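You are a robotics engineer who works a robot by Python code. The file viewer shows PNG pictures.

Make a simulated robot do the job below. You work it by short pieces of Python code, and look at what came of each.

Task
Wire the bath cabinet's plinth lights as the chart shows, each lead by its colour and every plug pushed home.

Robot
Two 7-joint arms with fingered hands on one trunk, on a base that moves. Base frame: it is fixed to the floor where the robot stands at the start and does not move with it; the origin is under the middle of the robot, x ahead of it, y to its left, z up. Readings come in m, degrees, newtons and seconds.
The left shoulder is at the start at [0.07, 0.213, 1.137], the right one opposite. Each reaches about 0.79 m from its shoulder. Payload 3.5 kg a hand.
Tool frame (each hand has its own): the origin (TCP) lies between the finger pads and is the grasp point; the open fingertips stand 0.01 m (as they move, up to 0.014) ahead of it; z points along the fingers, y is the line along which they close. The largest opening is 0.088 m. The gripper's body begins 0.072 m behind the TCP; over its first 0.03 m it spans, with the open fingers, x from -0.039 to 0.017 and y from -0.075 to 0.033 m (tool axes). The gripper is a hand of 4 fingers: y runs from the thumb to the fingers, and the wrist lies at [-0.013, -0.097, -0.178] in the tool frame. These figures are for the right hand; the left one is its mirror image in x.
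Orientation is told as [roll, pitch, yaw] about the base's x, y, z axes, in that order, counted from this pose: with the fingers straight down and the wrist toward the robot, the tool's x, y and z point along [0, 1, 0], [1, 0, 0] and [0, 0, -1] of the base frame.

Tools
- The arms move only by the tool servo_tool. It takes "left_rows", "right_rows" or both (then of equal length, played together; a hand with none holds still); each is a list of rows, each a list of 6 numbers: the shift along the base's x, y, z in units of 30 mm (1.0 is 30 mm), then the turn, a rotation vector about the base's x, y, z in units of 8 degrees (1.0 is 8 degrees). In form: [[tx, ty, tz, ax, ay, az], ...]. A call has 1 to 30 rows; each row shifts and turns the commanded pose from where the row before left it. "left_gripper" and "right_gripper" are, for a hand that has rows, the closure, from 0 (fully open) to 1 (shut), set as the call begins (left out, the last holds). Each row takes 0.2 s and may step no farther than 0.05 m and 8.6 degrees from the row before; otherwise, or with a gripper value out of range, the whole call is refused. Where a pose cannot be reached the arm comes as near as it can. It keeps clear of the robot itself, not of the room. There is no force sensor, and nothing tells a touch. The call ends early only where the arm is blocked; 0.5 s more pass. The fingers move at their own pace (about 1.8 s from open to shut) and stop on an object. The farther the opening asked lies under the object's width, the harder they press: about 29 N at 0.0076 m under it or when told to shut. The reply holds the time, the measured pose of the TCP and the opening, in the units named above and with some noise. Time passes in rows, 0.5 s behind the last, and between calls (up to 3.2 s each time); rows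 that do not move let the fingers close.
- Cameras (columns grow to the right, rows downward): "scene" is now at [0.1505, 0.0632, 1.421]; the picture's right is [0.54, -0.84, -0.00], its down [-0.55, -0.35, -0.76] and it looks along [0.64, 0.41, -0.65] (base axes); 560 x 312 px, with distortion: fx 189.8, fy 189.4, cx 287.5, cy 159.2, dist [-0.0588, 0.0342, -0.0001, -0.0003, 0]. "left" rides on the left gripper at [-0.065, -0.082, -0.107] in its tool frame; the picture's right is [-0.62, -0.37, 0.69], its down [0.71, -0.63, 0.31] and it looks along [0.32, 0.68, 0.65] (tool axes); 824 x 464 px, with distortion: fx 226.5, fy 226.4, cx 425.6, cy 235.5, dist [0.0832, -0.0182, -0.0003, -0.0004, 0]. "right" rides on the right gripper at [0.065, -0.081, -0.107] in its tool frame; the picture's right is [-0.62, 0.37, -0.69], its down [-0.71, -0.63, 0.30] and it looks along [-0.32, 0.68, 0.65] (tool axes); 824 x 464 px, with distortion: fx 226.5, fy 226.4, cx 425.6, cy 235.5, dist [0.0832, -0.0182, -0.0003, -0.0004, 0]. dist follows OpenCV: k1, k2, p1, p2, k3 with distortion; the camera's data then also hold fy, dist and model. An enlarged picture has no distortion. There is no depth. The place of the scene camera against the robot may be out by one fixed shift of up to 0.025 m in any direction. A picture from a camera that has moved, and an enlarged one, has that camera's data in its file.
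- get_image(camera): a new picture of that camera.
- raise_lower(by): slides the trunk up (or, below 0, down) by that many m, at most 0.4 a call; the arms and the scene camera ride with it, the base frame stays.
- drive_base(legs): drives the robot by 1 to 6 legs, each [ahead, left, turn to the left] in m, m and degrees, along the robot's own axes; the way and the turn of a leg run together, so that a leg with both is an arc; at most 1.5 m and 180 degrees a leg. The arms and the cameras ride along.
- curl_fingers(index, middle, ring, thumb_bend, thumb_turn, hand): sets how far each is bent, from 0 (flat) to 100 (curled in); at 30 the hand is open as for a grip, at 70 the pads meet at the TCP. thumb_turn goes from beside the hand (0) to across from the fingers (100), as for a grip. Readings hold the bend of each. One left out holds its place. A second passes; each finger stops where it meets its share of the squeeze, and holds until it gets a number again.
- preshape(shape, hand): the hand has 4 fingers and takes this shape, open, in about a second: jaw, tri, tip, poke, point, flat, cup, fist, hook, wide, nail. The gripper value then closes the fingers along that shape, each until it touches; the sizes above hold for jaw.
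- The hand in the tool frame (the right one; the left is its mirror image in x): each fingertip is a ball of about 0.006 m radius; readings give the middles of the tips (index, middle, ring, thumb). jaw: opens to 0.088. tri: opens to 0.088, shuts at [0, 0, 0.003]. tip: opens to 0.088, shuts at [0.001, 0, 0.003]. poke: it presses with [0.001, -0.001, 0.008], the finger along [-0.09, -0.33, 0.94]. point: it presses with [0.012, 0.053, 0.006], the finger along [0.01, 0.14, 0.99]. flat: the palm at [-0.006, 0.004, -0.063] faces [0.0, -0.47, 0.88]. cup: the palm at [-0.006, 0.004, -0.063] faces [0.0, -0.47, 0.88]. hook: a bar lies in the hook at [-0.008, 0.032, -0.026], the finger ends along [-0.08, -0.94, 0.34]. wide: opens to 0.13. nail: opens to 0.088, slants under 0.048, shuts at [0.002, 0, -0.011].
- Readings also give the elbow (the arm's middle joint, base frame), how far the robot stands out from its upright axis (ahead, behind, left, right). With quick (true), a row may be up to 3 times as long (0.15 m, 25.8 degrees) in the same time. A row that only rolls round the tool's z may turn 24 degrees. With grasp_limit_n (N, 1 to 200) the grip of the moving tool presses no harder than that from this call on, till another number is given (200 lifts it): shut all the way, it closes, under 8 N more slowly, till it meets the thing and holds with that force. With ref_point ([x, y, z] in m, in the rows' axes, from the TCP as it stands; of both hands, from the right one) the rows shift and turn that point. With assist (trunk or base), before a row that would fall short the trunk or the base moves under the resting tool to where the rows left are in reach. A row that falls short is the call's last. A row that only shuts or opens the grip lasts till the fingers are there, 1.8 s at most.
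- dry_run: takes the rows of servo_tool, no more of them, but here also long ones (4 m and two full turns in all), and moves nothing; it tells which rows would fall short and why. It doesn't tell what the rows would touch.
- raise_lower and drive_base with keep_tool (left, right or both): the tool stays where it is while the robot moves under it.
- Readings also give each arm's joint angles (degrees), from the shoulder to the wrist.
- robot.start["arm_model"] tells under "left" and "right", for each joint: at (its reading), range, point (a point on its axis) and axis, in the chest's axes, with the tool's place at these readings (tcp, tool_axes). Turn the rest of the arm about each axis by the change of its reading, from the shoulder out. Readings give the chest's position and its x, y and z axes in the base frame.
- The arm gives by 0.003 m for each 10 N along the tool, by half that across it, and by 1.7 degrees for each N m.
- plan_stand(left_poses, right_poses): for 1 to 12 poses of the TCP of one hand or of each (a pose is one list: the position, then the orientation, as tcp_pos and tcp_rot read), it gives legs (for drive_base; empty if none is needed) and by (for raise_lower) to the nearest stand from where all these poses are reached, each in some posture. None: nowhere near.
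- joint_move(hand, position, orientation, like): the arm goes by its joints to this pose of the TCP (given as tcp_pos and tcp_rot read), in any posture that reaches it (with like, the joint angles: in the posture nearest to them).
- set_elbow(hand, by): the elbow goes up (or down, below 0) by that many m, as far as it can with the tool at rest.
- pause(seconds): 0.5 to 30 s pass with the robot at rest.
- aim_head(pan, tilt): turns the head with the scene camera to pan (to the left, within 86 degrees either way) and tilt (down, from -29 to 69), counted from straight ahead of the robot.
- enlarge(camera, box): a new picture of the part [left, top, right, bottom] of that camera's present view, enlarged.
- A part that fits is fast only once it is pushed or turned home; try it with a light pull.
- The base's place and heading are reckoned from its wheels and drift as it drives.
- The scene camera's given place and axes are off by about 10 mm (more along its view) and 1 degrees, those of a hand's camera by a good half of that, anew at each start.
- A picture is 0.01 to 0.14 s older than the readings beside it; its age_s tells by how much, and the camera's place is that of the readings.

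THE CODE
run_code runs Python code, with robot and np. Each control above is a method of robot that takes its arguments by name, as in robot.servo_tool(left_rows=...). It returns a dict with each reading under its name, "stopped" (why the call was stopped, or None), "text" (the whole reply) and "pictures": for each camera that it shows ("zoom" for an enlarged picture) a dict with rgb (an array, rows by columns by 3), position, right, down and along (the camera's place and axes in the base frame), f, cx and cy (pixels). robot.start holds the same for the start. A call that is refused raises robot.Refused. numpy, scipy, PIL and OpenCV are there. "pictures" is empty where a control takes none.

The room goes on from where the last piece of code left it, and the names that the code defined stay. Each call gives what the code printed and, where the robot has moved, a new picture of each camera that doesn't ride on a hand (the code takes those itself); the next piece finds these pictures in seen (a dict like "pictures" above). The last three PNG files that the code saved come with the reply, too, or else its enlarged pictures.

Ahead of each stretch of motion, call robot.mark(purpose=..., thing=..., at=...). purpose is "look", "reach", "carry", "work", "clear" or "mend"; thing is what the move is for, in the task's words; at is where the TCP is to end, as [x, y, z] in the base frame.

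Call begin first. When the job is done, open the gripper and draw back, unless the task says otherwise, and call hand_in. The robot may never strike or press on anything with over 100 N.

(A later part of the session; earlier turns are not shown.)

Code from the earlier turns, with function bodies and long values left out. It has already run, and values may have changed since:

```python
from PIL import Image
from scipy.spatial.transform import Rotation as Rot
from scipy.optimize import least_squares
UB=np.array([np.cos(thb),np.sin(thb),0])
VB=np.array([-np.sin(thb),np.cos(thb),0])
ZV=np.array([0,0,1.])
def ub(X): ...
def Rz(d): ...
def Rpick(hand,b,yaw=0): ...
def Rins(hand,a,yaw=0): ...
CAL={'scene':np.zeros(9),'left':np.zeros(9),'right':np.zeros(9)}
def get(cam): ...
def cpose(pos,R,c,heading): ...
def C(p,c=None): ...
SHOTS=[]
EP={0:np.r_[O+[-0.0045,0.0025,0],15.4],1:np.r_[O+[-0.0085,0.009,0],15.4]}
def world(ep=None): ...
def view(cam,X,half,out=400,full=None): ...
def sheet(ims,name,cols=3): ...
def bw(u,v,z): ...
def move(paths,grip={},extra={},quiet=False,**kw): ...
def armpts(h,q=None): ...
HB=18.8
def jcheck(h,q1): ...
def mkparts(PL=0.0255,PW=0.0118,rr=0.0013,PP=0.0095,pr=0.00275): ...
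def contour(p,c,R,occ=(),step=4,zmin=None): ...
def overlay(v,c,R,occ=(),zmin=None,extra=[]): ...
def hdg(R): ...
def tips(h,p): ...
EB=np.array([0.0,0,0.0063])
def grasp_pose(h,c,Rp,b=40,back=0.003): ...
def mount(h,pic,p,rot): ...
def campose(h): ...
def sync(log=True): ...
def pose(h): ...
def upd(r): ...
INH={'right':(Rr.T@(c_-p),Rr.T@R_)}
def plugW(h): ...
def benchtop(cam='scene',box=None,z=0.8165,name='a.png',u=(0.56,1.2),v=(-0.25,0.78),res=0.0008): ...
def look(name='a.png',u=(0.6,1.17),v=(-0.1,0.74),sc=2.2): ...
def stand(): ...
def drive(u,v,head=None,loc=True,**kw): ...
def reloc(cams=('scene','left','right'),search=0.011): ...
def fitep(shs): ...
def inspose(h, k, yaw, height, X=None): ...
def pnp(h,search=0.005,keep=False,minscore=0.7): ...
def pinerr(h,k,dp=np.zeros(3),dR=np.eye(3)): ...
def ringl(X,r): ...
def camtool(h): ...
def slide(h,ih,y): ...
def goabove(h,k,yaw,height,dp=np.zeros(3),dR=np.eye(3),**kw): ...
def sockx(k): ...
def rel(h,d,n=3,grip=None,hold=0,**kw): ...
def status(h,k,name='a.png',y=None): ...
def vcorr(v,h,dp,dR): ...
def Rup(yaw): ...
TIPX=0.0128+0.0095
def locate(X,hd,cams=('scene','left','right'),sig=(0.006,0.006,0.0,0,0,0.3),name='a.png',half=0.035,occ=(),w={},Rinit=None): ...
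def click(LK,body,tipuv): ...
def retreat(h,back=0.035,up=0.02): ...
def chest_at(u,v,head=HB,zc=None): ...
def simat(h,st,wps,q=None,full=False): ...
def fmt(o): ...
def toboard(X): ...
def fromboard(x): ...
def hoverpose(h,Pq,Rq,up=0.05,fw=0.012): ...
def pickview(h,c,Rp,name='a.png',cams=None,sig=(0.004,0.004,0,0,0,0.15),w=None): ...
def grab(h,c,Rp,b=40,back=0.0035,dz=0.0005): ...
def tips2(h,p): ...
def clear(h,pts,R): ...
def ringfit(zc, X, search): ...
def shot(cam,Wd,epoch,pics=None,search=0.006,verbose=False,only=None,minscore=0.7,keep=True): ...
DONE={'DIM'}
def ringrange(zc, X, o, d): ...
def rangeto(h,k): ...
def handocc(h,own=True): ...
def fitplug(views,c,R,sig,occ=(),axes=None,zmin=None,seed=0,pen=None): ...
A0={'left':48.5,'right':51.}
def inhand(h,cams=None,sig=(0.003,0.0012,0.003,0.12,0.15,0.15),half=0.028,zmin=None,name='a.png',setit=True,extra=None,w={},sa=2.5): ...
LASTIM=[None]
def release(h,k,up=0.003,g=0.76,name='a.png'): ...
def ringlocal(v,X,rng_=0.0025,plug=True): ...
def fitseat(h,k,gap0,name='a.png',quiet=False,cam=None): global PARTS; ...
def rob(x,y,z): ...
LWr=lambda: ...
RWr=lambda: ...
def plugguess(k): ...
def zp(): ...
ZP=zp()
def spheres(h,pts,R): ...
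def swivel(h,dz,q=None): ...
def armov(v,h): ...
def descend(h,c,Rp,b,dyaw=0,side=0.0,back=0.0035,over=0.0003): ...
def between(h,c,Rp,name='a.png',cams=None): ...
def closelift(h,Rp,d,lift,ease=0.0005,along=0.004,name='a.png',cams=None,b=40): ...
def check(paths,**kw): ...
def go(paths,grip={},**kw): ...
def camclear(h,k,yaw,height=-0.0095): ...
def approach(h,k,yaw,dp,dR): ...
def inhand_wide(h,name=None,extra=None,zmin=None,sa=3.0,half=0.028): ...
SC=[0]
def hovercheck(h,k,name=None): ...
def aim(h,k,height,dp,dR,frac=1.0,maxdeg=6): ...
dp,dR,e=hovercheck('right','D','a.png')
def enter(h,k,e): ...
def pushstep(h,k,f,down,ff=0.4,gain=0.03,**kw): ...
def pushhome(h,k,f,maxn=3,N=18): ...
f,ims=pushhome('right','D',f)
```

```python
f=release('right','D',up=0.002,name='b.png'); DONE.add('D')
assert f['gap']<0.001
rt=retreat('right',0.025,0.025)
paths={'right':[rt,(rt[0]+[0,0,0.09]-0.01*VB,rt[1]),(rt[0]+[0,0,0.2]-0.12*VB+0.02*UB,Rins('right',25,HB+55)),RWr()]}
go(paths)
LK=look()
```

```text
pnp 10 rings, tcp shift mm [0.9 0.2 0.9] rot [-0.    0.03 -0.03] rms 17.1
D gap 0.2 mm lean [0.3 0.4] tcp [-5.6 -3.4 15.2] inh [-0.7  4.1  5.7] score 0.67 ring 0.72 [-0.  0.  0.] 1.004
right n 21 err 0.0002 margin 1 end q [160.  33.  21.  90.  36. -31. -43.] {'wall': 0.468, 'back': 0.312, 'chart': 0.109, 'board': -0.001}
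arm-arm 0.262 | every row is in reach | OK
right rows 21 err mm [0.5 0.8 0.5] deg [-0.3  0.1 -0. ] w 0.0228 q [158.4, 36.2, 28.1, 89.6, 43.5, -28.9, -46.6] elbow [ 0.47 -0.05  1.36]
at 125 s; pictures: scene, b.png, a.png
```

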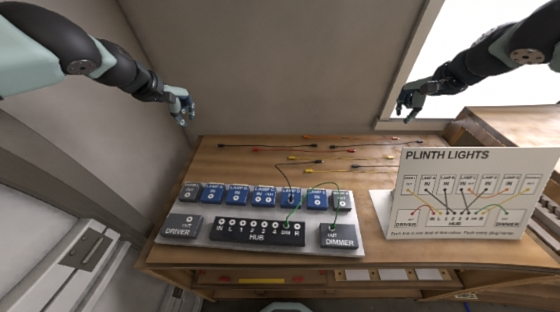

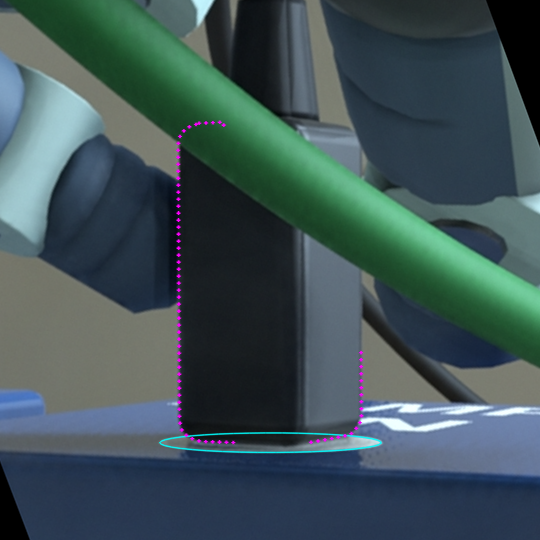

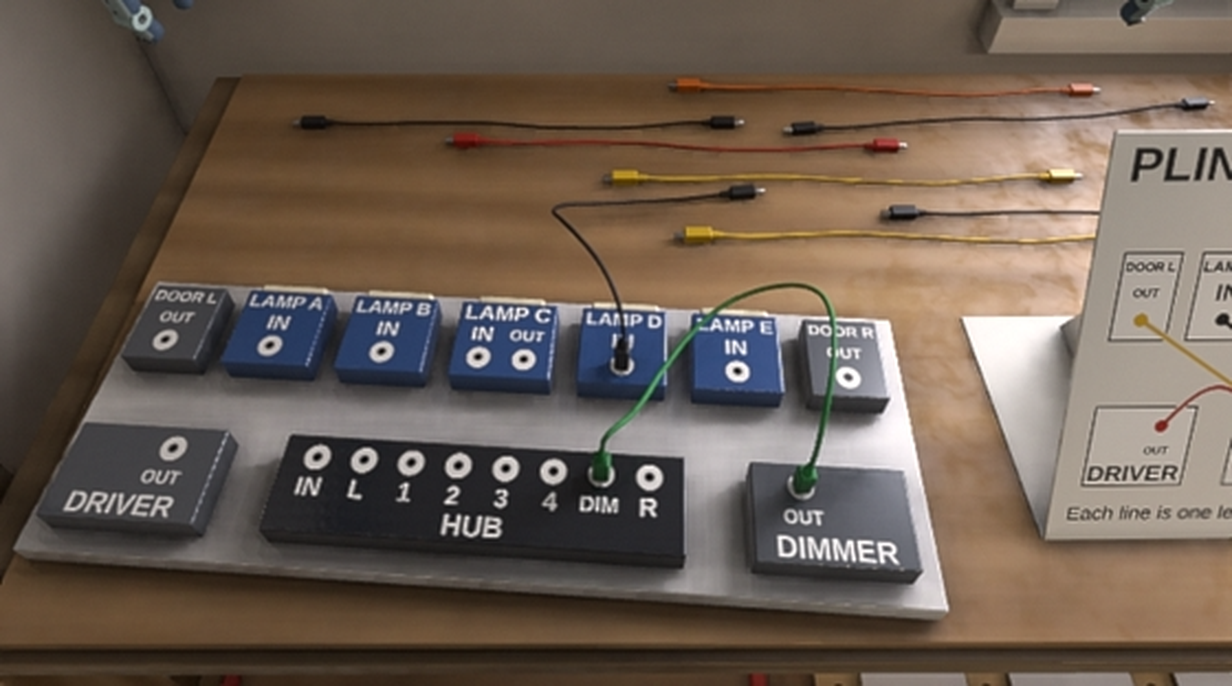

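```python
def pnp(h,search=0.005,keep=False,minscore=0.7):
    sh=shot(h,world(),max(EP),search=search,verbose=False,keep=False,minscore=minscore); Wd=world()
    if sh is None: print('no rings'); return np.zeros(3),np.eye(3),0
    pos,R=cpose(sh['pos'],sh['R'],CAL[h],sh['heading']); ks=list(sh['ob'])
    while True:
        X=np.array([Wd[k] for k in ks]); d=np.array([sh['ob'][k] for k in ks])
        def F(v):
            c=(X-pos-v[:3])@(Rot.from_rotvec(v[3:]).as_matrix()@R); n=np.linalg.norm(c,axis=1)[:,None]
            return np.r_[(np.cross(c/n,d)*n/(0.00005+0.0002*n)).ravel(),v[:3]/0.0012,v[3:]/0.003]
        f=least_squares(F,np.zeros(6),loss='soft_l1',x_scale=1e-3); r=np.linalg.norm(f.fun[:-6].reshape(-1,3),axis=1)
        if r.max()>3 and len(ks)>2: ks.pop(int(r.argmax()))
        else: break
    if keep and len(ks)>3: sh['ob']={k:sh['ob'][k] for k in ks}; SHOTS.append(sh)
    dR=Rot.from_rotvec(f.x[3:]).as_matrix(); p,Rt=pose(h); dp=pos+f.x[:3]+dR@(p-pos)-p
    print('pnp',len(X),(dp*1000).round(1),end=' '); return dp,dR,len(X)
X,hd=click(LK,(742,192),(764,190))
c_,R_=locate(X,hd,('scene','right','left'))
Pq,Rq=grasp_pose('left',c_,R_,40); INH['left']=(np.array([-0.004,0,0.0085]),Rpick('left',40,0).T@Rz(-90))
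for st in((0.285,0.32),(0.285,0.28),(0.285,0.24),(0.285,0.20)):
    o=simat('left',st,[(Pq+[0,0,0.15],Rq),(Pq,Rq),(Pq+[0,0,0.1],Rq)]); print(st,fmt(o[1:2]))
    for st2 in((0.19,0.32),(0.16,0.32),(0.16,0.28)):
        o2=simat('left',st2,[inspose('left','3',92,0.06),inspose('left','3',92,-0.015)],o[-1]['q']); print('    ',st2,fmt(o2))
```

```text
plug [0.987  0.1933 0.8168] heading vs bench -82.7 pitch 0.0 roll 0.0 score 0.43 ['scene', 'right', 'left']
(0.285, 0.32) FAIL4 q4= 11 w0.23 c0.20 b0.02 ez1.04
     (0.19, 0.32) m15 q4=129 w0.21 c0.18 b0.09 ez1.33 | m21 q4=123 w0.21 c0.35 b0.03 ez1.26
     (0.16, 0.32) m17 q4=122 w0.22 c0.18 b0.08 ez1.33 | m19 q4=116 w0.21 c0.35 b0.03 ez1.26
     (0.16, 0.28) m22 q4=122 w0.22 c0.14 b0.08 ez1.33 | m24 q4=116 w0.21 c0.35 b0.03 ez1.26
(0.285, 0.28) m16 q4= 31 w0.27 c0.20 b0.02 ez1.08
     (0.19, 0.32) m14 q4=130 w0.11 c0.22 b0.09 ez1.32 | m20 q4=124 w0.11 c0.35 b0.03 ez1.24
     (0.16, 0.32) m21 q4=123 w0.13 c0.22 b0.08 ez1.31 | m26 q4=118 w0.13 c0.35 b0.03 ez1.25
     (0.16, 0.28) m20 q4=124 w0.13 c0.18 b0.08 ez1.31 | m26 q4=118 w0.13 c0.35 b0.03 ez1.24
(0.285, 0.24) m24 q4= 41 w0.29 c0.20 b0.02 ez1.09
     (0.19, 0.32) m14 q4=130 w0.10 c0.26 b0.09 ez1.31 | m20 q4=124 w0.10 c0.35 b0.03 ez1.24
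     (0.16, 0.32) m20 q4=124 w0.12 c0.26 b0.08 ez1.31 | m26 q4=118 w0.12 c0.35 b0.03 ez1.24
     (0.16, 0.28) m20 q4=124 w0.12 c0.22 b0.08 ez1.30 | m26 q4=118 w0.12 c0.35 b0.03 ez1.24
(0.285, 0.2) m31 q4= 47 w0.29 c0.20 b0.02 ez1.10
     (0.19, 0.32) m14 q4=130 w0.09 c0.30 b0.09 ez1.30 | m20 q4=124 w0.09 c0.35 b0.03 ez1.23
     (0.16, 0.32) m20 q4=124 w0.11 c0.30 b0.08 ez1.30 | m26 q4=118 w0.11 c0.35 b0.03 ez1.24
     (0.16, 0.28) m20 q4=124 w0.11 c0.26 b0.08 ez1.30 | m26 q4=118 w0.11 c0.35 b0.03 ez1.24
at 125 s; pictures: a.png
```

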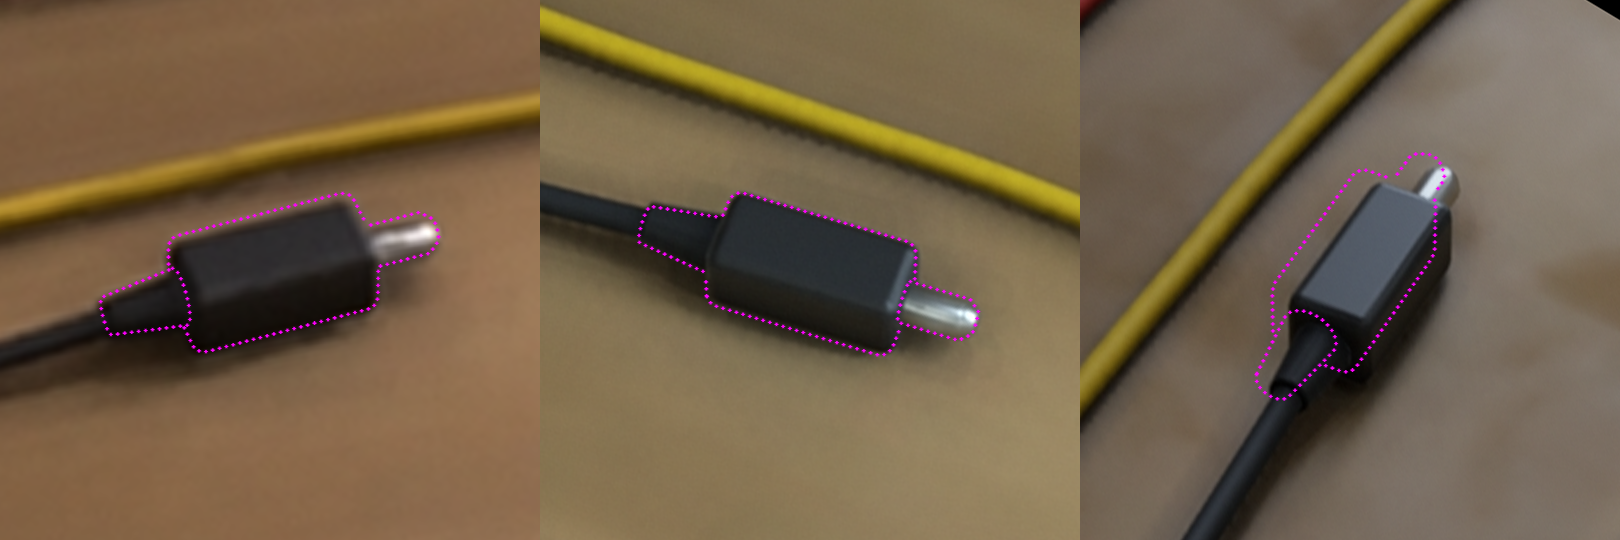

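```python
def reach(h,c,Rp,b=40,via=[],dyaw=0,g=0.785,up=0.04,fw=0.026):
    Pq,Rq=grasp_pose(h,c,Rz(dyaw)@Rp,b); paths={h:via+[(Pq+0.13*ZV-0.03*Rq[:,1],Rq),hoverpose(h,Pq,Rq,up,fw)]}
    if not check({h:paths[h]+[(Pq,Rq)]}): raise RuntimeError('not clear')
    move(paths,grip={h:g},quiet=True)
    c1,R1_=pickview(h,c,Rp,cams=(h,),name=None,sig=(0.008,0.008,0,0,0,0.2))
    c2,R2_=pickview(h,c1,R1_,cams=(h,),name='a.png',sig=(0.003,0.003,0.003,0,0,0.05))
    return (c1+c2)/2,R2_
def locate(X,hd,cams=('scene','left','right'),sig=(0.006,0.006,0.0,0,0,0.3),name='a.png',half=0.035,occ=(),w={},Rinit=None):
    X=np.r_[X[:2],ZP] if sig[2]==0 else np.array(X); vs=[(k,view(k,X,half,540)) for k in cams]; vs=[(k,v) for k,v in vs if v is not None]
    for k,v in vs: v['w']=w.get(k,1.0)
    R0=Rz(hd) if Rinit is None else Rinit
    c,Rp,s_=fitplug([v for k,v in vs if v['w']>0],X,R0,sig,occ,axes=Rz(hd)); SC[0]=s_
    print('plug',ub(c),'heading vs bench %.1f'%((hdg(Rp)-HB+180)%360-180),'pitch %.1f roll %.1f'%(np.degrees(np.arcsin(Rp[2,0])),np.degrees(np.arcsin(Rp[2,1]))),'score %.2f'%s_,[k for k,v in vs])
    LASTIM[0]=np.hstack([overlay(v,c,Rp,occ) for k,v in vs])
    if name: Image.fromarray(LASTIM[0]).save(name)
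    return c,Rp
robot.mark(purpose='reach',thing='second plug of the LAMP D lead',at=Pq.tolist())
cb=toboard(c_); drive(0.285,0.25,HB); c_=fromboard(cb)
cm,Rm=reach('left',c_,R_,40,via=[(bw(0.90,0.36,1.10),Rpick('left',20,HB+3))]); ims=[LASTIM[0]]
if SC[0]>0.5:
    Pq,Rq=descend('left',cm,Rm,40,0,-0.001)
    c3,R3_,d=between('left',cm,Rm); ims.append(LASTIM[0])
sheet(ims,'a.png',2)
```

```text
stand [ 0.29   0.248 19.2  ] 126.3
reloc {'scene': 15, 'left': 6, 'right': 1} shift [-0.05  1.69  0.   -0.01]
left n 19 err 0.0001 margin 18 end q [85.  1. 51. 45.  8. -1. -7.] {'wall': 0.129, 'back': 0.172, 'chart': 0.187, 'board': 0.018}
arm-arm 0.241 | every row is in reach | OK
plug [0.9872 0.1932 0.8168] heading vs bench -83.4 pitch 0.0 roll 0.0 score 0.60 ['left']
plug [0.9874 0.1932 0.8166] heading vs bench -83.4 pitch 0.0 roll 0.0 score 0.60 ['left']
left rows 6 err mm [0.3 0.3 1.2] deg [0.  0.  0.3] w 0.0154 q [86.5, 1.7, 49.0, 47.0, 7.1, 0.3, -5.2] elbow [0.65 0.45 1.1 ]
plug [0.988  0.1921 0.8164] heading vs bench -83.7 pitch 0.0 roll 0.0 score 0.58 ['left']
plug centre from pinch: along 4.8 side 1.1 up -1.1 tcp above plug z 5.6
at 132 s; pictures: scene, a.png
```

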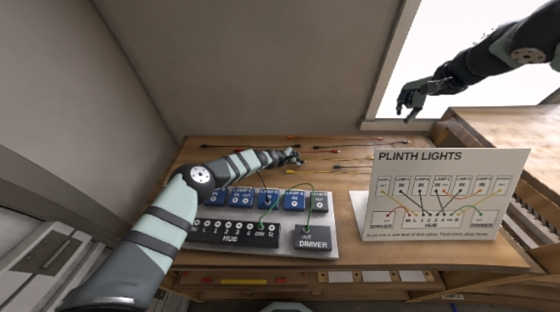

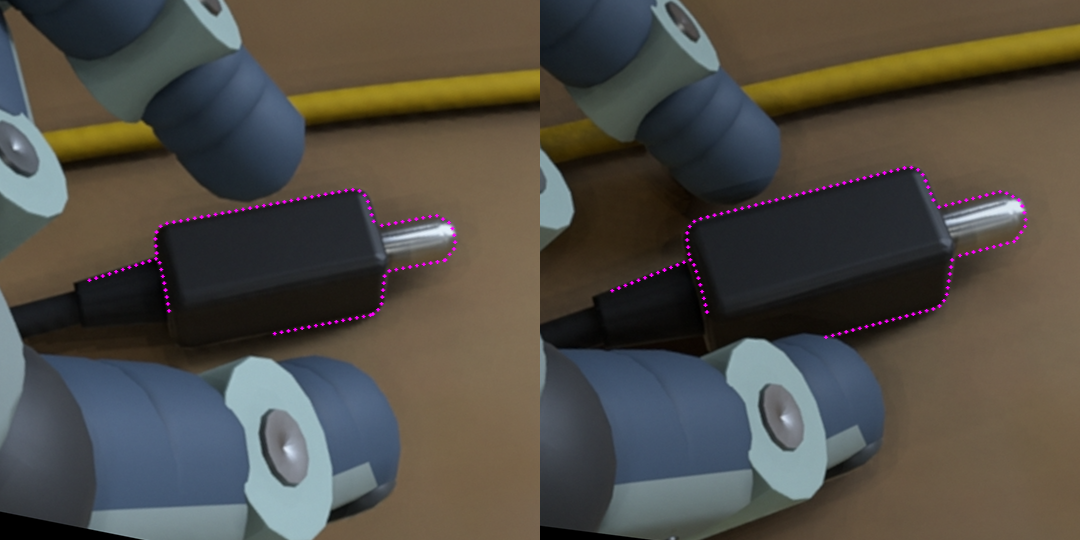

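```python
def closelift(h,Rp,d,lift,ease=0.0005,along=0.0035,b=40,N=12):
    rel(h,Rp[:,0]*(d[0]-along)*(abs(d[0]-along)>0.001)+ease*ZV,1,grip=1.0,hold=1,grasp_limit_n=N)
    p,Rr=pose(h); R_in=Rr.T@Rp; INH[h]=(EB+R_in[:,0]*along,R_in); A0[h]=90-b
    move({h:[(p+[0,0,0.015],Rr,1.5),(p+lift,Rr)]},vmax=0.025,quiet=True)
    ih=inhand_wide(h,name='a.png',sa=4); d=ih[1][:,0]; A0[h]=0.5*A0[h]+0.5*np.degrees(np.arctan2(abs(d[0]),d[2]))
    return SC[0]>0.5 and ih[1][:,2]@(ih[0]-EB)>-0.0025
robot.mark(purpose='carry',thing='LAMP D lead, second plug to HUB 3',at=(world()['3']+[0,0,0.02]).tolist())
print(closelift('left',R3_,d,0.11*ZV-0.015*UB))
```

```text
left in hand c [-4.2 -0.2  8.6] a 51.6 ytilt -1.2 roll -3.3 up 0.8 along 4.7 score 0.63
True
at 135 s; pictures: scene, a.png
```

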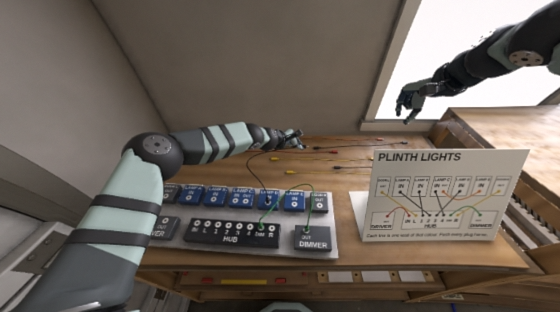

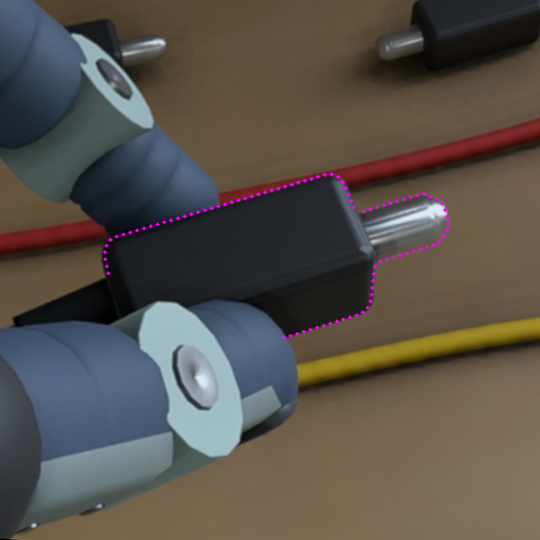

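```python
drive(0.165,0.31,HB)
Ph,Rh=inspose('left','3',92,0.03)
paths={'left':[(bw(0.81,0.26,1.03),Rpick('left',15,HB-15)),(bw(0.68,0.32,1.02),Rins('left',42,HB-80)),(Ph,Rh)]}
go(paths,quiet=True)
dp,dR,e=hovercheck('left','3','b.png'); print(camclear('left','3',92))
LK=look()
```

```text
stand [ 0.164  0.311 19.   ] 137.3
reloc {'scene': 15, 'left': 1, 'right': 5} shift [-2.41 -0.88  0.    0.05]
Traceback (most recent call last):
  File "code98", line 5, in <module>
    go(paths,quiet=True)
    ~~^^^^^^^^^^^^^^^^^^
  File "code85", line 15, in go
    if not check(paths,**kw): raise RuntimeError('path not clear')
           ~~~~~^^^^^^^^^^^^
  File "code85", line 3, in check
    rows=plan(paths,**kw); sims={h:simrows(h,r) for h,r in rows.items()}; ok=True
  File "code22", line 17, in plan
    rows={h:mkpath(*pose(h),w,**kw) for h,w in paths.items()}
            ~~~~~~^^^^^^^^^^^^^^^^^
TypeError: mkpath() got an unexpected keyword argument 'quiet'
at 138 s; pictures: scene, 1148_zoom.png, 1149_zoom.png, 1150_zoom.png
```

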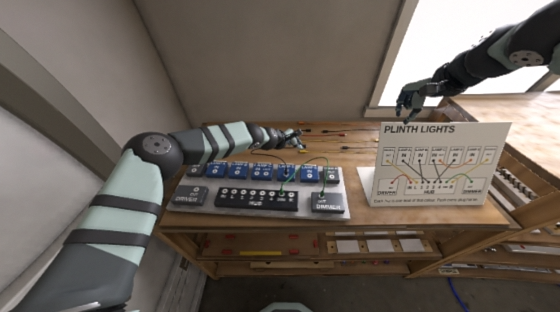

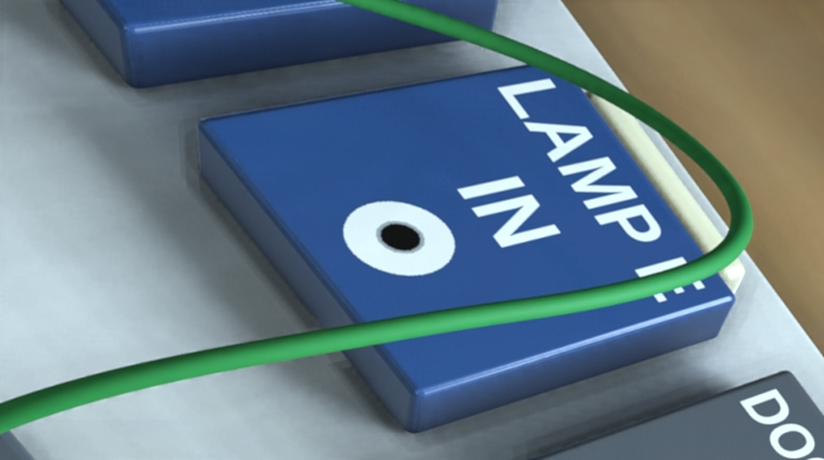

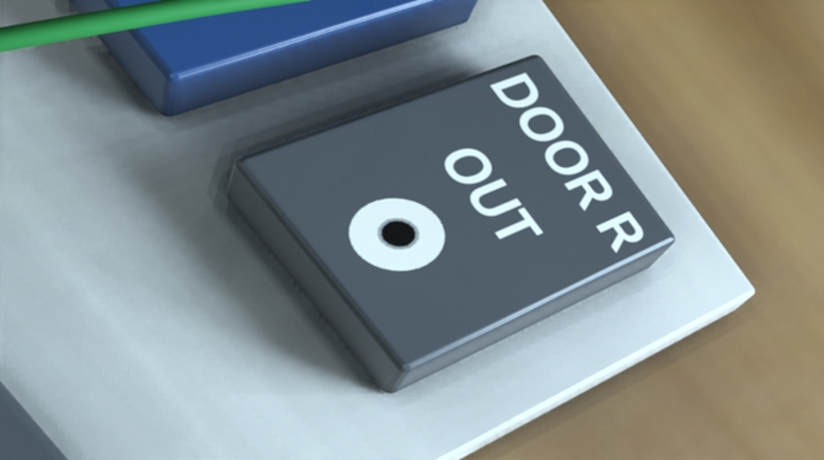

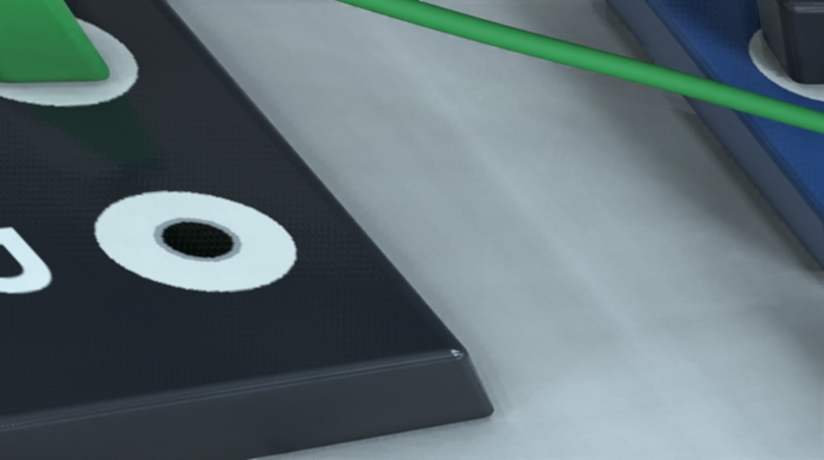

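```python
def go(paths,grip={},**kw):
    if not check(paths,**kw): raise RuntimeError('path not clear')
    return move(paths,grip,quiet=True,**kw)
go(paths)
dp,dR,e=hovercheck('left','3','b.png'); print(camclear('left','3',92))
LK=look()
```

```text
left n 25 err 0.0002 margin 18 end q [ 125.   30.   17.  124.  -27.   23. -139.] {'wall': 0.09, 'back': 0.315, 'chart': 0.234, 'board': 0.076}
arm-arm 0.199 | every row is in reach | OK
pnp 6 [-1.4 -1.6  1. ] ring 0.85 [-0. -0. -0.] 1.016
left in hand c [-4.  -0.1  8.8] a 50.1 ytilt -1.3 roll -3.5 up 0.7 along 4.7 score 0.72
3 pin tip - socket (u,v,z) mm [-2.3  0.2 32.3] tilt [ 1.2 -0.1]
yaw 92 cam (board) [-0.181  0.064  0.037] clear 0.074 plugs 0.180
at 144 s; pictures: scene, b.png, a.png
```

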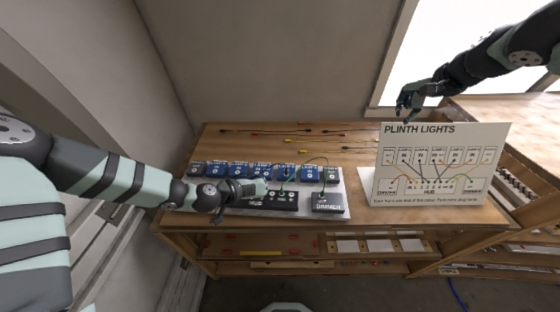

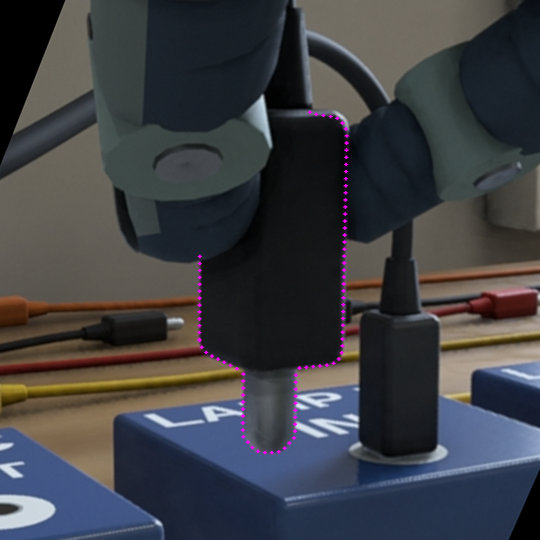

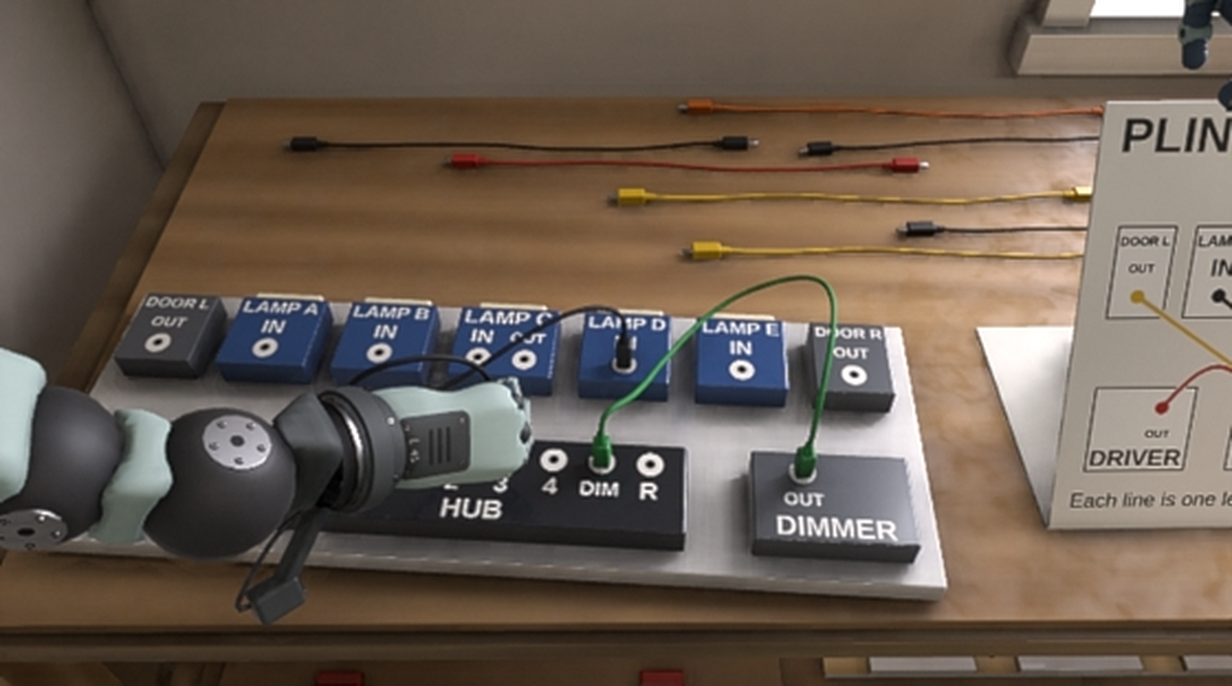

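```python
Xl=bw(0.73,0.43,0.92)
va=view('right',Xl,0.17,700); vb=view('left',Xl,0.12,700)
sheet([va,vb],'a.png',2)
```

```text
at 144 s; pictures: a.png
```

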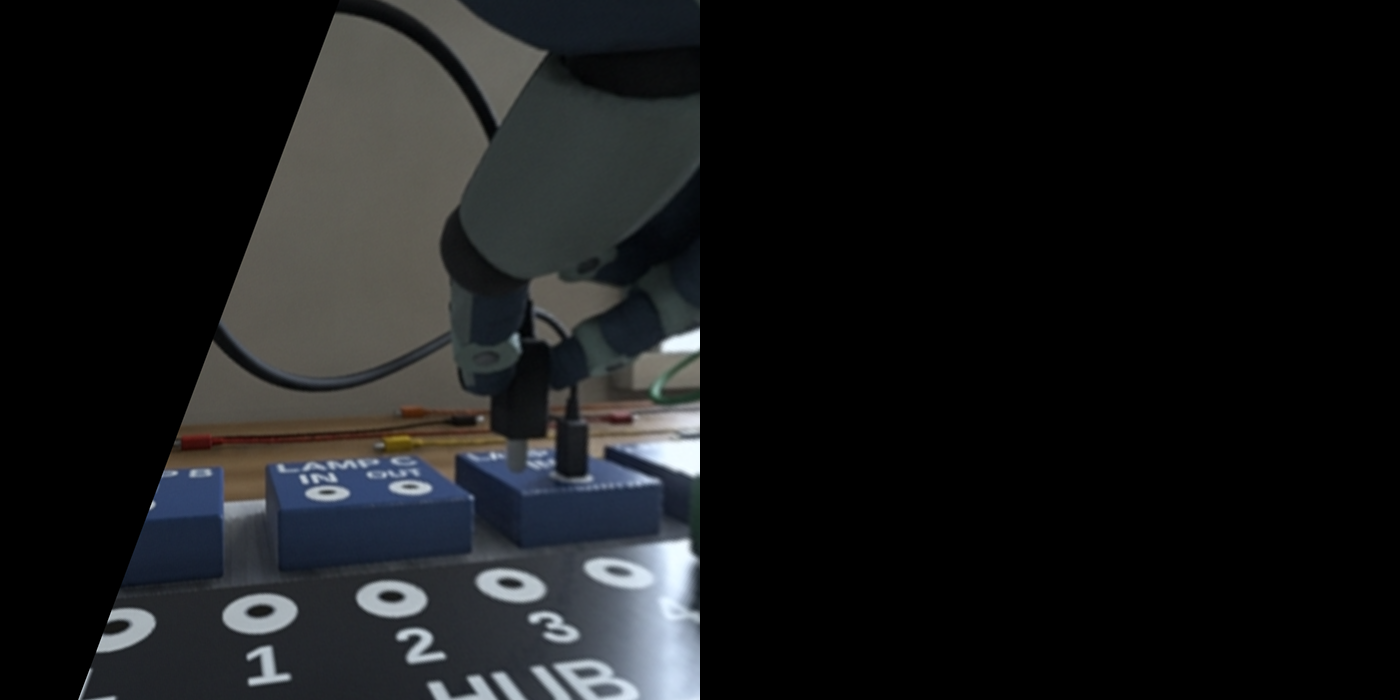

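```python
def insert(h,k,dp,dR,N=18):
    robot.mark(purpose='work',thing='plug into '+k,at=inspose(h,k,90,-0.0095)[0].tolist())
    move({h:[aim(h,k,0.004,dp,dR,0.7,5)]},vmax=0.015,wmax=4,quiet=True)
    dp,dR,e=hovercheck(h,k); ims=[LASTIM[0]]; f=None
    if SC[0]>0.5 and np.hypot(*e[:2])<0.0045 and 0.0015<e[2]<0.009:
        f=enter(h,k,e); ims.append(f['im'])
        if f['gap']<0.0082 and f['score']>0.5 and np.linalg.norm(f['lean'])<0.14:
            f,im2=pushhome(h,k,f,N=N); ims.append(im2[-1])
    sheet(ims,'a.png',len(ims)); return f
_fs=fitseat
import io,contextlib,re
def fitseat(h,k,gap0,name='a.png'):
    b=io.StringIO()
    with contextlib.redirect_stdout(b): f=_fs(h,k,gap0,name)
    t=b.getvalue(); print(t.strip()); f['score']=float(re.search(r'score ([\d.]+)',t).group(1)); SC[0]=f['score']; return f
f=insert('left','3',dp,dR)
```

```text
pnp 5 [-1.2 -1.9  1.1] ring 0.83 [ 0. -0.  0.] 1.012
left in hand c [-3.9 -0.1  8.8] a 51.2 ytilt -2.0 roll -3.9 up 0.5 along 4.6 score 0.69
3 pin tip - socket (u,v,z) mm [ 0.7 -0.7  4.8] tilt [-0.3  0.7]
pnp 6 [-0.9 -1.5  1.5] 3 gap 6.9 mm lean [-0.9 -0.9] tcp [-4.5  0.1 27.4] inh [-3.3  0.1  8.1] score 0.63 ring 0.81 [ 0. -0.  0.] 1.008
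  step [ 0.4  1.7 -5.1]
pnp 5 [-0.9 -1.3  1.2] 3 gap 5.3 mm lean [-0.  -2.5] tcp [-3.4 -0.  24.3] inh [-2.7  0.5  6.5] score 0.62 ring 0.79 [-0. -0.  0.] 1.008
  step [ 0.3  2.3 -3.5]
pnp 4 [-1.3 -1.3  2.5] 3 gap 1.3 mm lean [ 2.5 -0.3] tcp [-2.6  1.3 21.1] inh [-3.3  0.9  7.2] score 0.67 ring 0.78 [0. 0. 0.] 1.008
  step [-0.9  1.1 -3. ]
pnp 4 [-2.  -1.3  0.6] 3 gap 0.4 mm lean [ 1.5 -0.5] tcp [-3.2  1.5 19.6] inh [-2.6  1.2  6.9] score 0.67 ring 0.77 [0. 0. 0.] 1.008
at 149 s; pictures: scene, a.png
```

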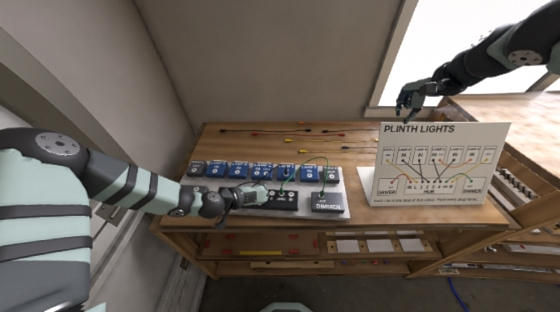

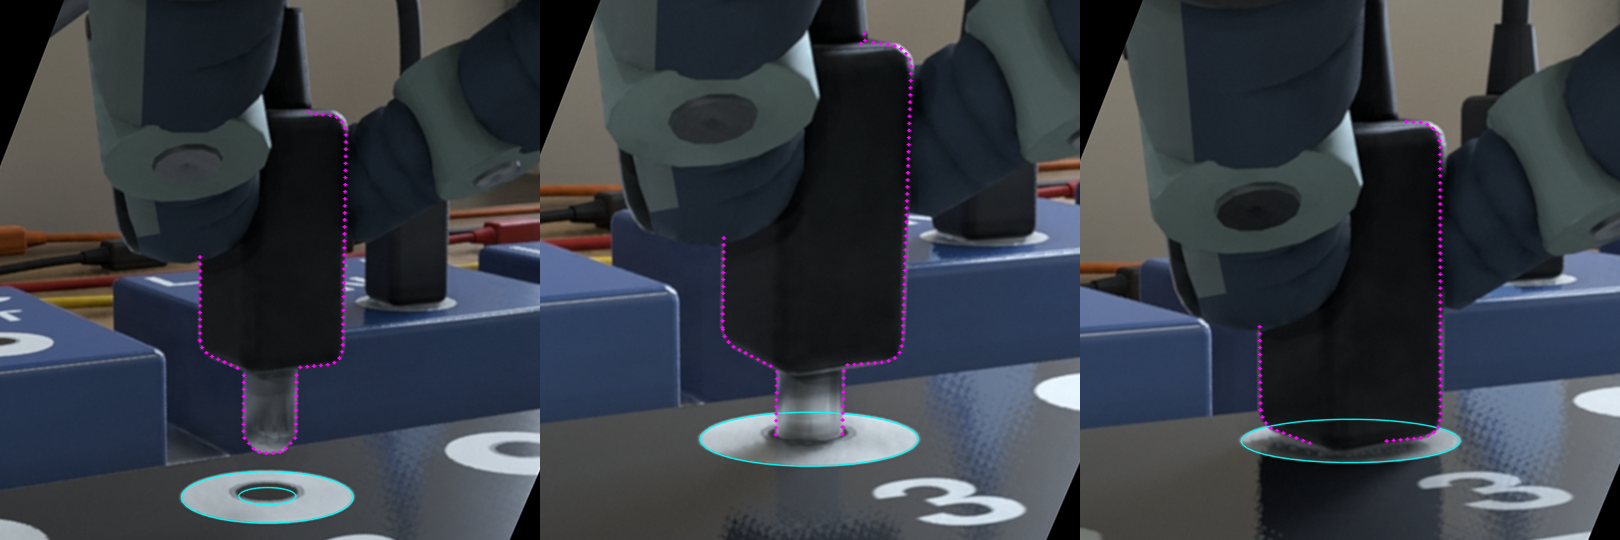

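```python
def leave(h,k,end,mid=None,name='b.png'):
    f=release(h,k,up=0.002,name=name); assert f['gap']<0.001 and f['score']>0.5
    DONE.add(k); rt=retreat(h,0.028,0.02); sg=1 if h=='left' else -1
    mid=mid or [(rt[0]+[0,0,0.08],rt[1]),(rt[0]+[0,0,0.19]+0.07*sg*VB+0.01*UB,Rins(h,25,HB-sg*50))]
    go({h:[rt]+mid+[end]})
leave('left','3',LWr())
LK=look()
Xy=plugguess('yel1'); Xy[2]=ZP
for st_ in((0.285,0.32),(0.285,0.37),(0.25,0.37)):
  for b in(40,37):
    P_,R2=grasp_pose('right',Xy,Rz(HB+89),b,0.0035); o_=simat('right',st_,[(P_+[0,0,0.28],Rpick('right',15,HB)),(P_+0.13*ZV-0.03*UB,R2),hoverpose('right',P_,R2,0.04,0.026),(P_,R2)]); print(np.round(st_,2),b,[round(float(x['chart']),3) for x in o_],fmt(o_[-1:]))
```

```text
pnp 4 [-0.6 -2.4  2.5] 3 gap 0.5 mm lean [2.1 0.7] tcp [-3.   4.4 17.3] inh [-0.8  3.8  5.6] score 0.70 ring 0.77 [0. 0. 0.] 1.008
left n 22 err 0.0001 margin 1 end q [161.  25.  12.  95.  21. -29. -32.] {'wall': 0.075, 'back': 0.428, 'chart': 0.36, 'board': 0.033}
arm-arm 0.31 | every row is in reach | OK
[0.28 0.32] 40 [0.113, 0.029, 0.0, -0.008] m50 q4= 71 w0.59 c-0.01 b0.02 ez1.13
[0.28 0.32] 37 [0.113, 0.04, 0.009, 0.001] m49 q4= 72 w0.58 c0.00 b0.02 ez1.13
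[0.28 0.37] 40 [0.124, 0.031, 0.01, 0.004] m55 q4= 70 w0.59 c0.00 b0.02 ez1.13
[0.28 0.37] 37 [0.124, 0.042, 0.017, 0.011] m54 q4= 71 w0.58 c0.01 b0.02 ez1.13
[0.25 0.37] 40 [0.116, 0.034, 0.017, 0.015] m50 q4= 56 w0.59 c0.02 b0.02 ez1.11
[0.25 0.37] 37 [0.116, 0.045, 0.025, 0.023] m49 q4= 57 w0.58 c0.02 b0.02 ez1.12
at 155 s; pictures: scene, b.png, a.png
```

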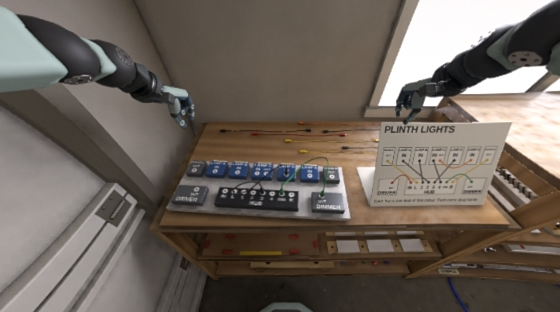

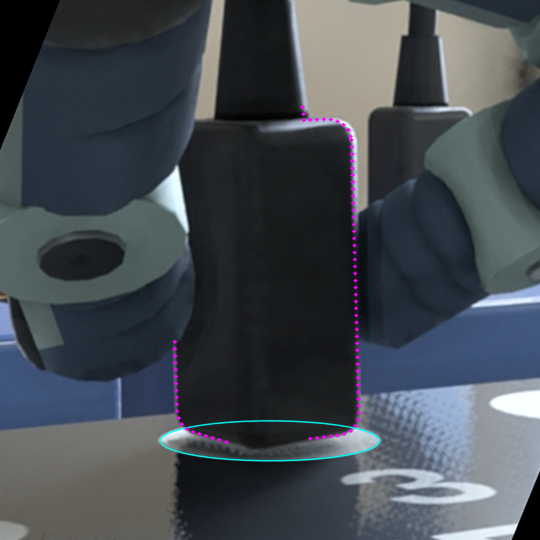

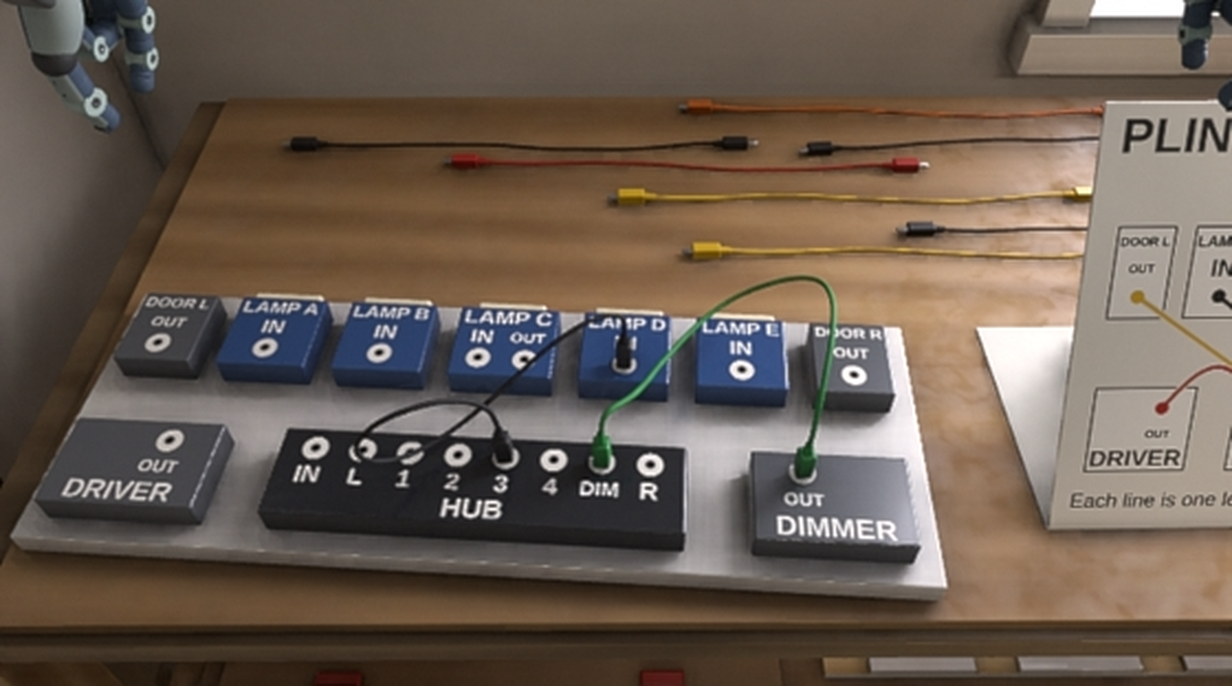

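```python
Xl=bw(0.69,0.45,0.89)
va=view('left',Xl,0.13,700); vb=view('scene',Xl,0.13,700)
sheet([va,vb],'a.png',2)
```

```text
at 155 s; pictures: a.png
```

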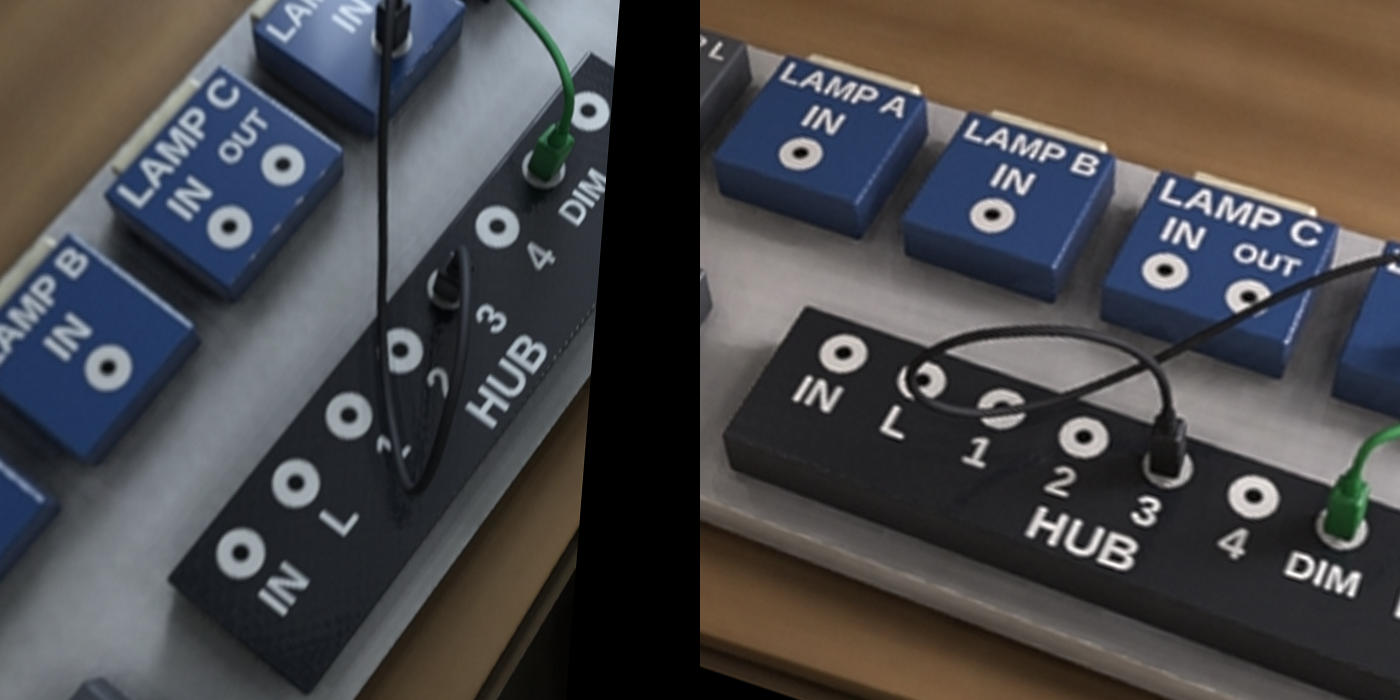

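```python
def pickup(h,X,hd,b=40,via=[],dyaw=0,side=0.0,cams=('scene',)):
    c_,R_=locate(X,hd,cams,name=None)
    if SC[0]<0.35: sheet([LASTIM[0]],'a.png',1); raise RuntimeError('plug not found')
    cm,Rm=reach(h,c_,R_,b,via=via,dyaw=dyaw); ims=[LASTIM[0]]; out=None
    if SC[0]>0.5:
        descend(h,cm,Rm,b,dyaw,side); c3,R3_,d=between(h,cm,Rm); ims.append(LASTIM[0]); out=(R3_,d)
    sheet(ims,'a.png',len(ims)); return out
robot.mark(purpose='reach',thing='plug of a yellow lead, for DOOR R',at=plugguess('yel1').tolist())
drive(0.25,0.36,HB); print(clear('left',armpts('left'),pose('left')[1])['wall'])
R3_,d=pickup('right',plugguess('yel1'),HB+90,37,via=[(bw(0.86,0.20,1.12),Rpick('right',15,HB+3))],dyaw=-1)
```

```text
stand [ 0.253  0.362 18.9  ] 156.3
reloc {'scene': 13, 'left': 7, 'right': 2} shift [0.47 0.31 0.   0.02]
0.05852158762123277
plug [0.9304 0.2431 0.8168] heading vs bench 91.7 pitch 0.0 roll 0.0 score 0.60 ['scene']
right n 17 err 0.0001 margin 13 end q [ 89.  25.  48.  57.  -0. -13. -22.] {'wall': 0.566, 'back': 0.223, 'chart': 0.018, 'board': 0.021}
arm-arm 0.31 | every row is in reach | OK
plug [0.9295 0.2437 0.8168] heading vs bench 91.2 pitch 0.0 roll 0.0 score 0.71 ['right']
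plug [0.9311 0.2443 0.8145] heading vs bench 91.4 pitch 0.0 roll 0.0 score 0.71 ['right']
right rows 6 err mm [0.8 0.6 1.7] deg [-0.2 -0.1 -0. ] w 0.0187 q [89.9, 24.9, 46.4, 58.3, -0.9, -11.5, -20.9] elbow [0.6  0.04 1.12]
plug [0.9303 0.2456 0.8157] heading vs bench 91.3 pitch 0.0 roll 0.0 score 0.69 ['right']
plug centre from pinch: along 4.8 side 0.9 up -1.3 tcp above plug z 5.3
at 161 s; pictures: scene, a.png
```

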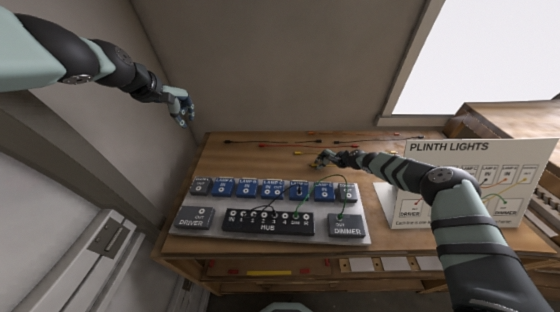

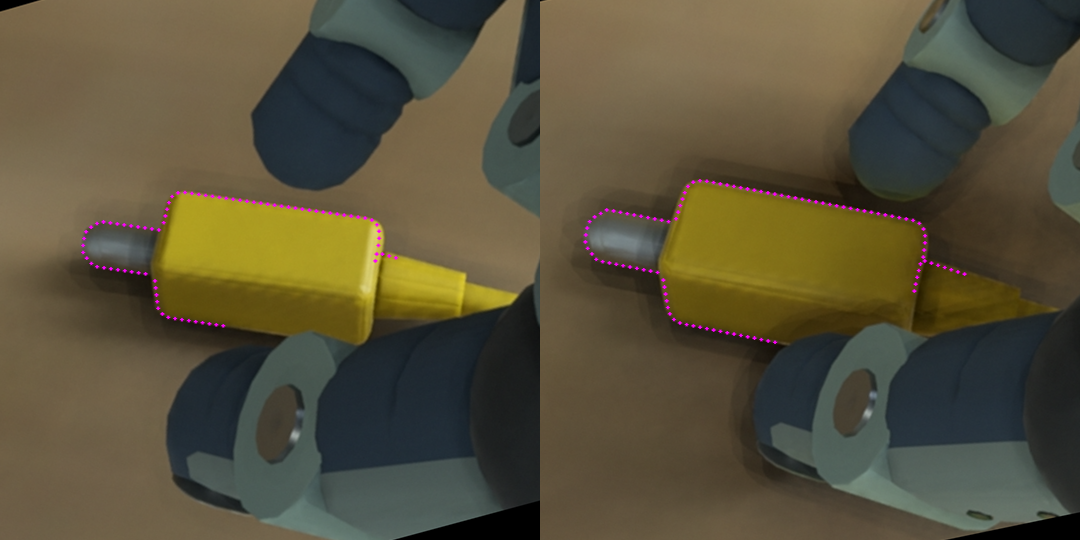

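```python
robot.mark(purpose='carry',thing='yellow lead, first plug to DOOR R OUT',at=(world()['doorR']+[0,0,0.02]).tolist())
print(closelift('right',R3_,d,0.045*ZV+0.04*VB,b=37))
for yaw in(55,65,75):
    Ph,Rh=inspose('right','doorR',yaw,0.03); print(camclear('right','doorR',yaw))
    paths={'right':[(bw(0.925,0.48,0.98),Rpick('right',33,HB+5)),(bw(0.88,0.30,1.08),Rpick('right',0,HB+25)),(Ph+0.04*UB-0.02*VB+0.10*ZV,Rh),(Ph,Rh),(Ph-0.045*ZV,Rh)]}
    check(paths)
```

```text
right in hand c [2.7 0.  8.9] a 52.9 ytilt -0.6 roll -4.6 up -0.4 along 3.8 score 0.71
True
yaw 55 cam (board) [-0.109 -0.27   0.033] clear 0.018 plugs 0.057
right n 31 err 0.0002 margin 9 end q [ 117.   34.   12.  130.  -29.   60. -131.] {'wall': 0.333, 'back': 0.221, 'chart': 0.069, 'board': 0.012}
arm-arm 0.137 | every row is in reach | OK
yaw 65 cam (board) [-0.106 -0.297  0.033] clear 0.017 plugs 0.073
right n 32 err 0.0001 margin 10 end q [ 116.   47.   14.  129.  -32.   44. -149.] {'wall': 0.333, 'back': 0.221, 'chart': 0.069, 'board': 0.011}
arm-arm 0.137 | every row is in reach | OK
yaw 75 cam (board) [-0.099 -0.324  0.033] clear 0.023 plugs 0.090
right n 33 err 0.0001 margin 13 end q [ 118.   52.   13.  126.  -30.   29. -155.] {'wall': 0.333, 'back': 0.221, 'chart': 0.069, 'board': 0.016}
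arm-arm 0.137 | every row is in reach | OK
at 164 s; pictures: scene, a.png
```

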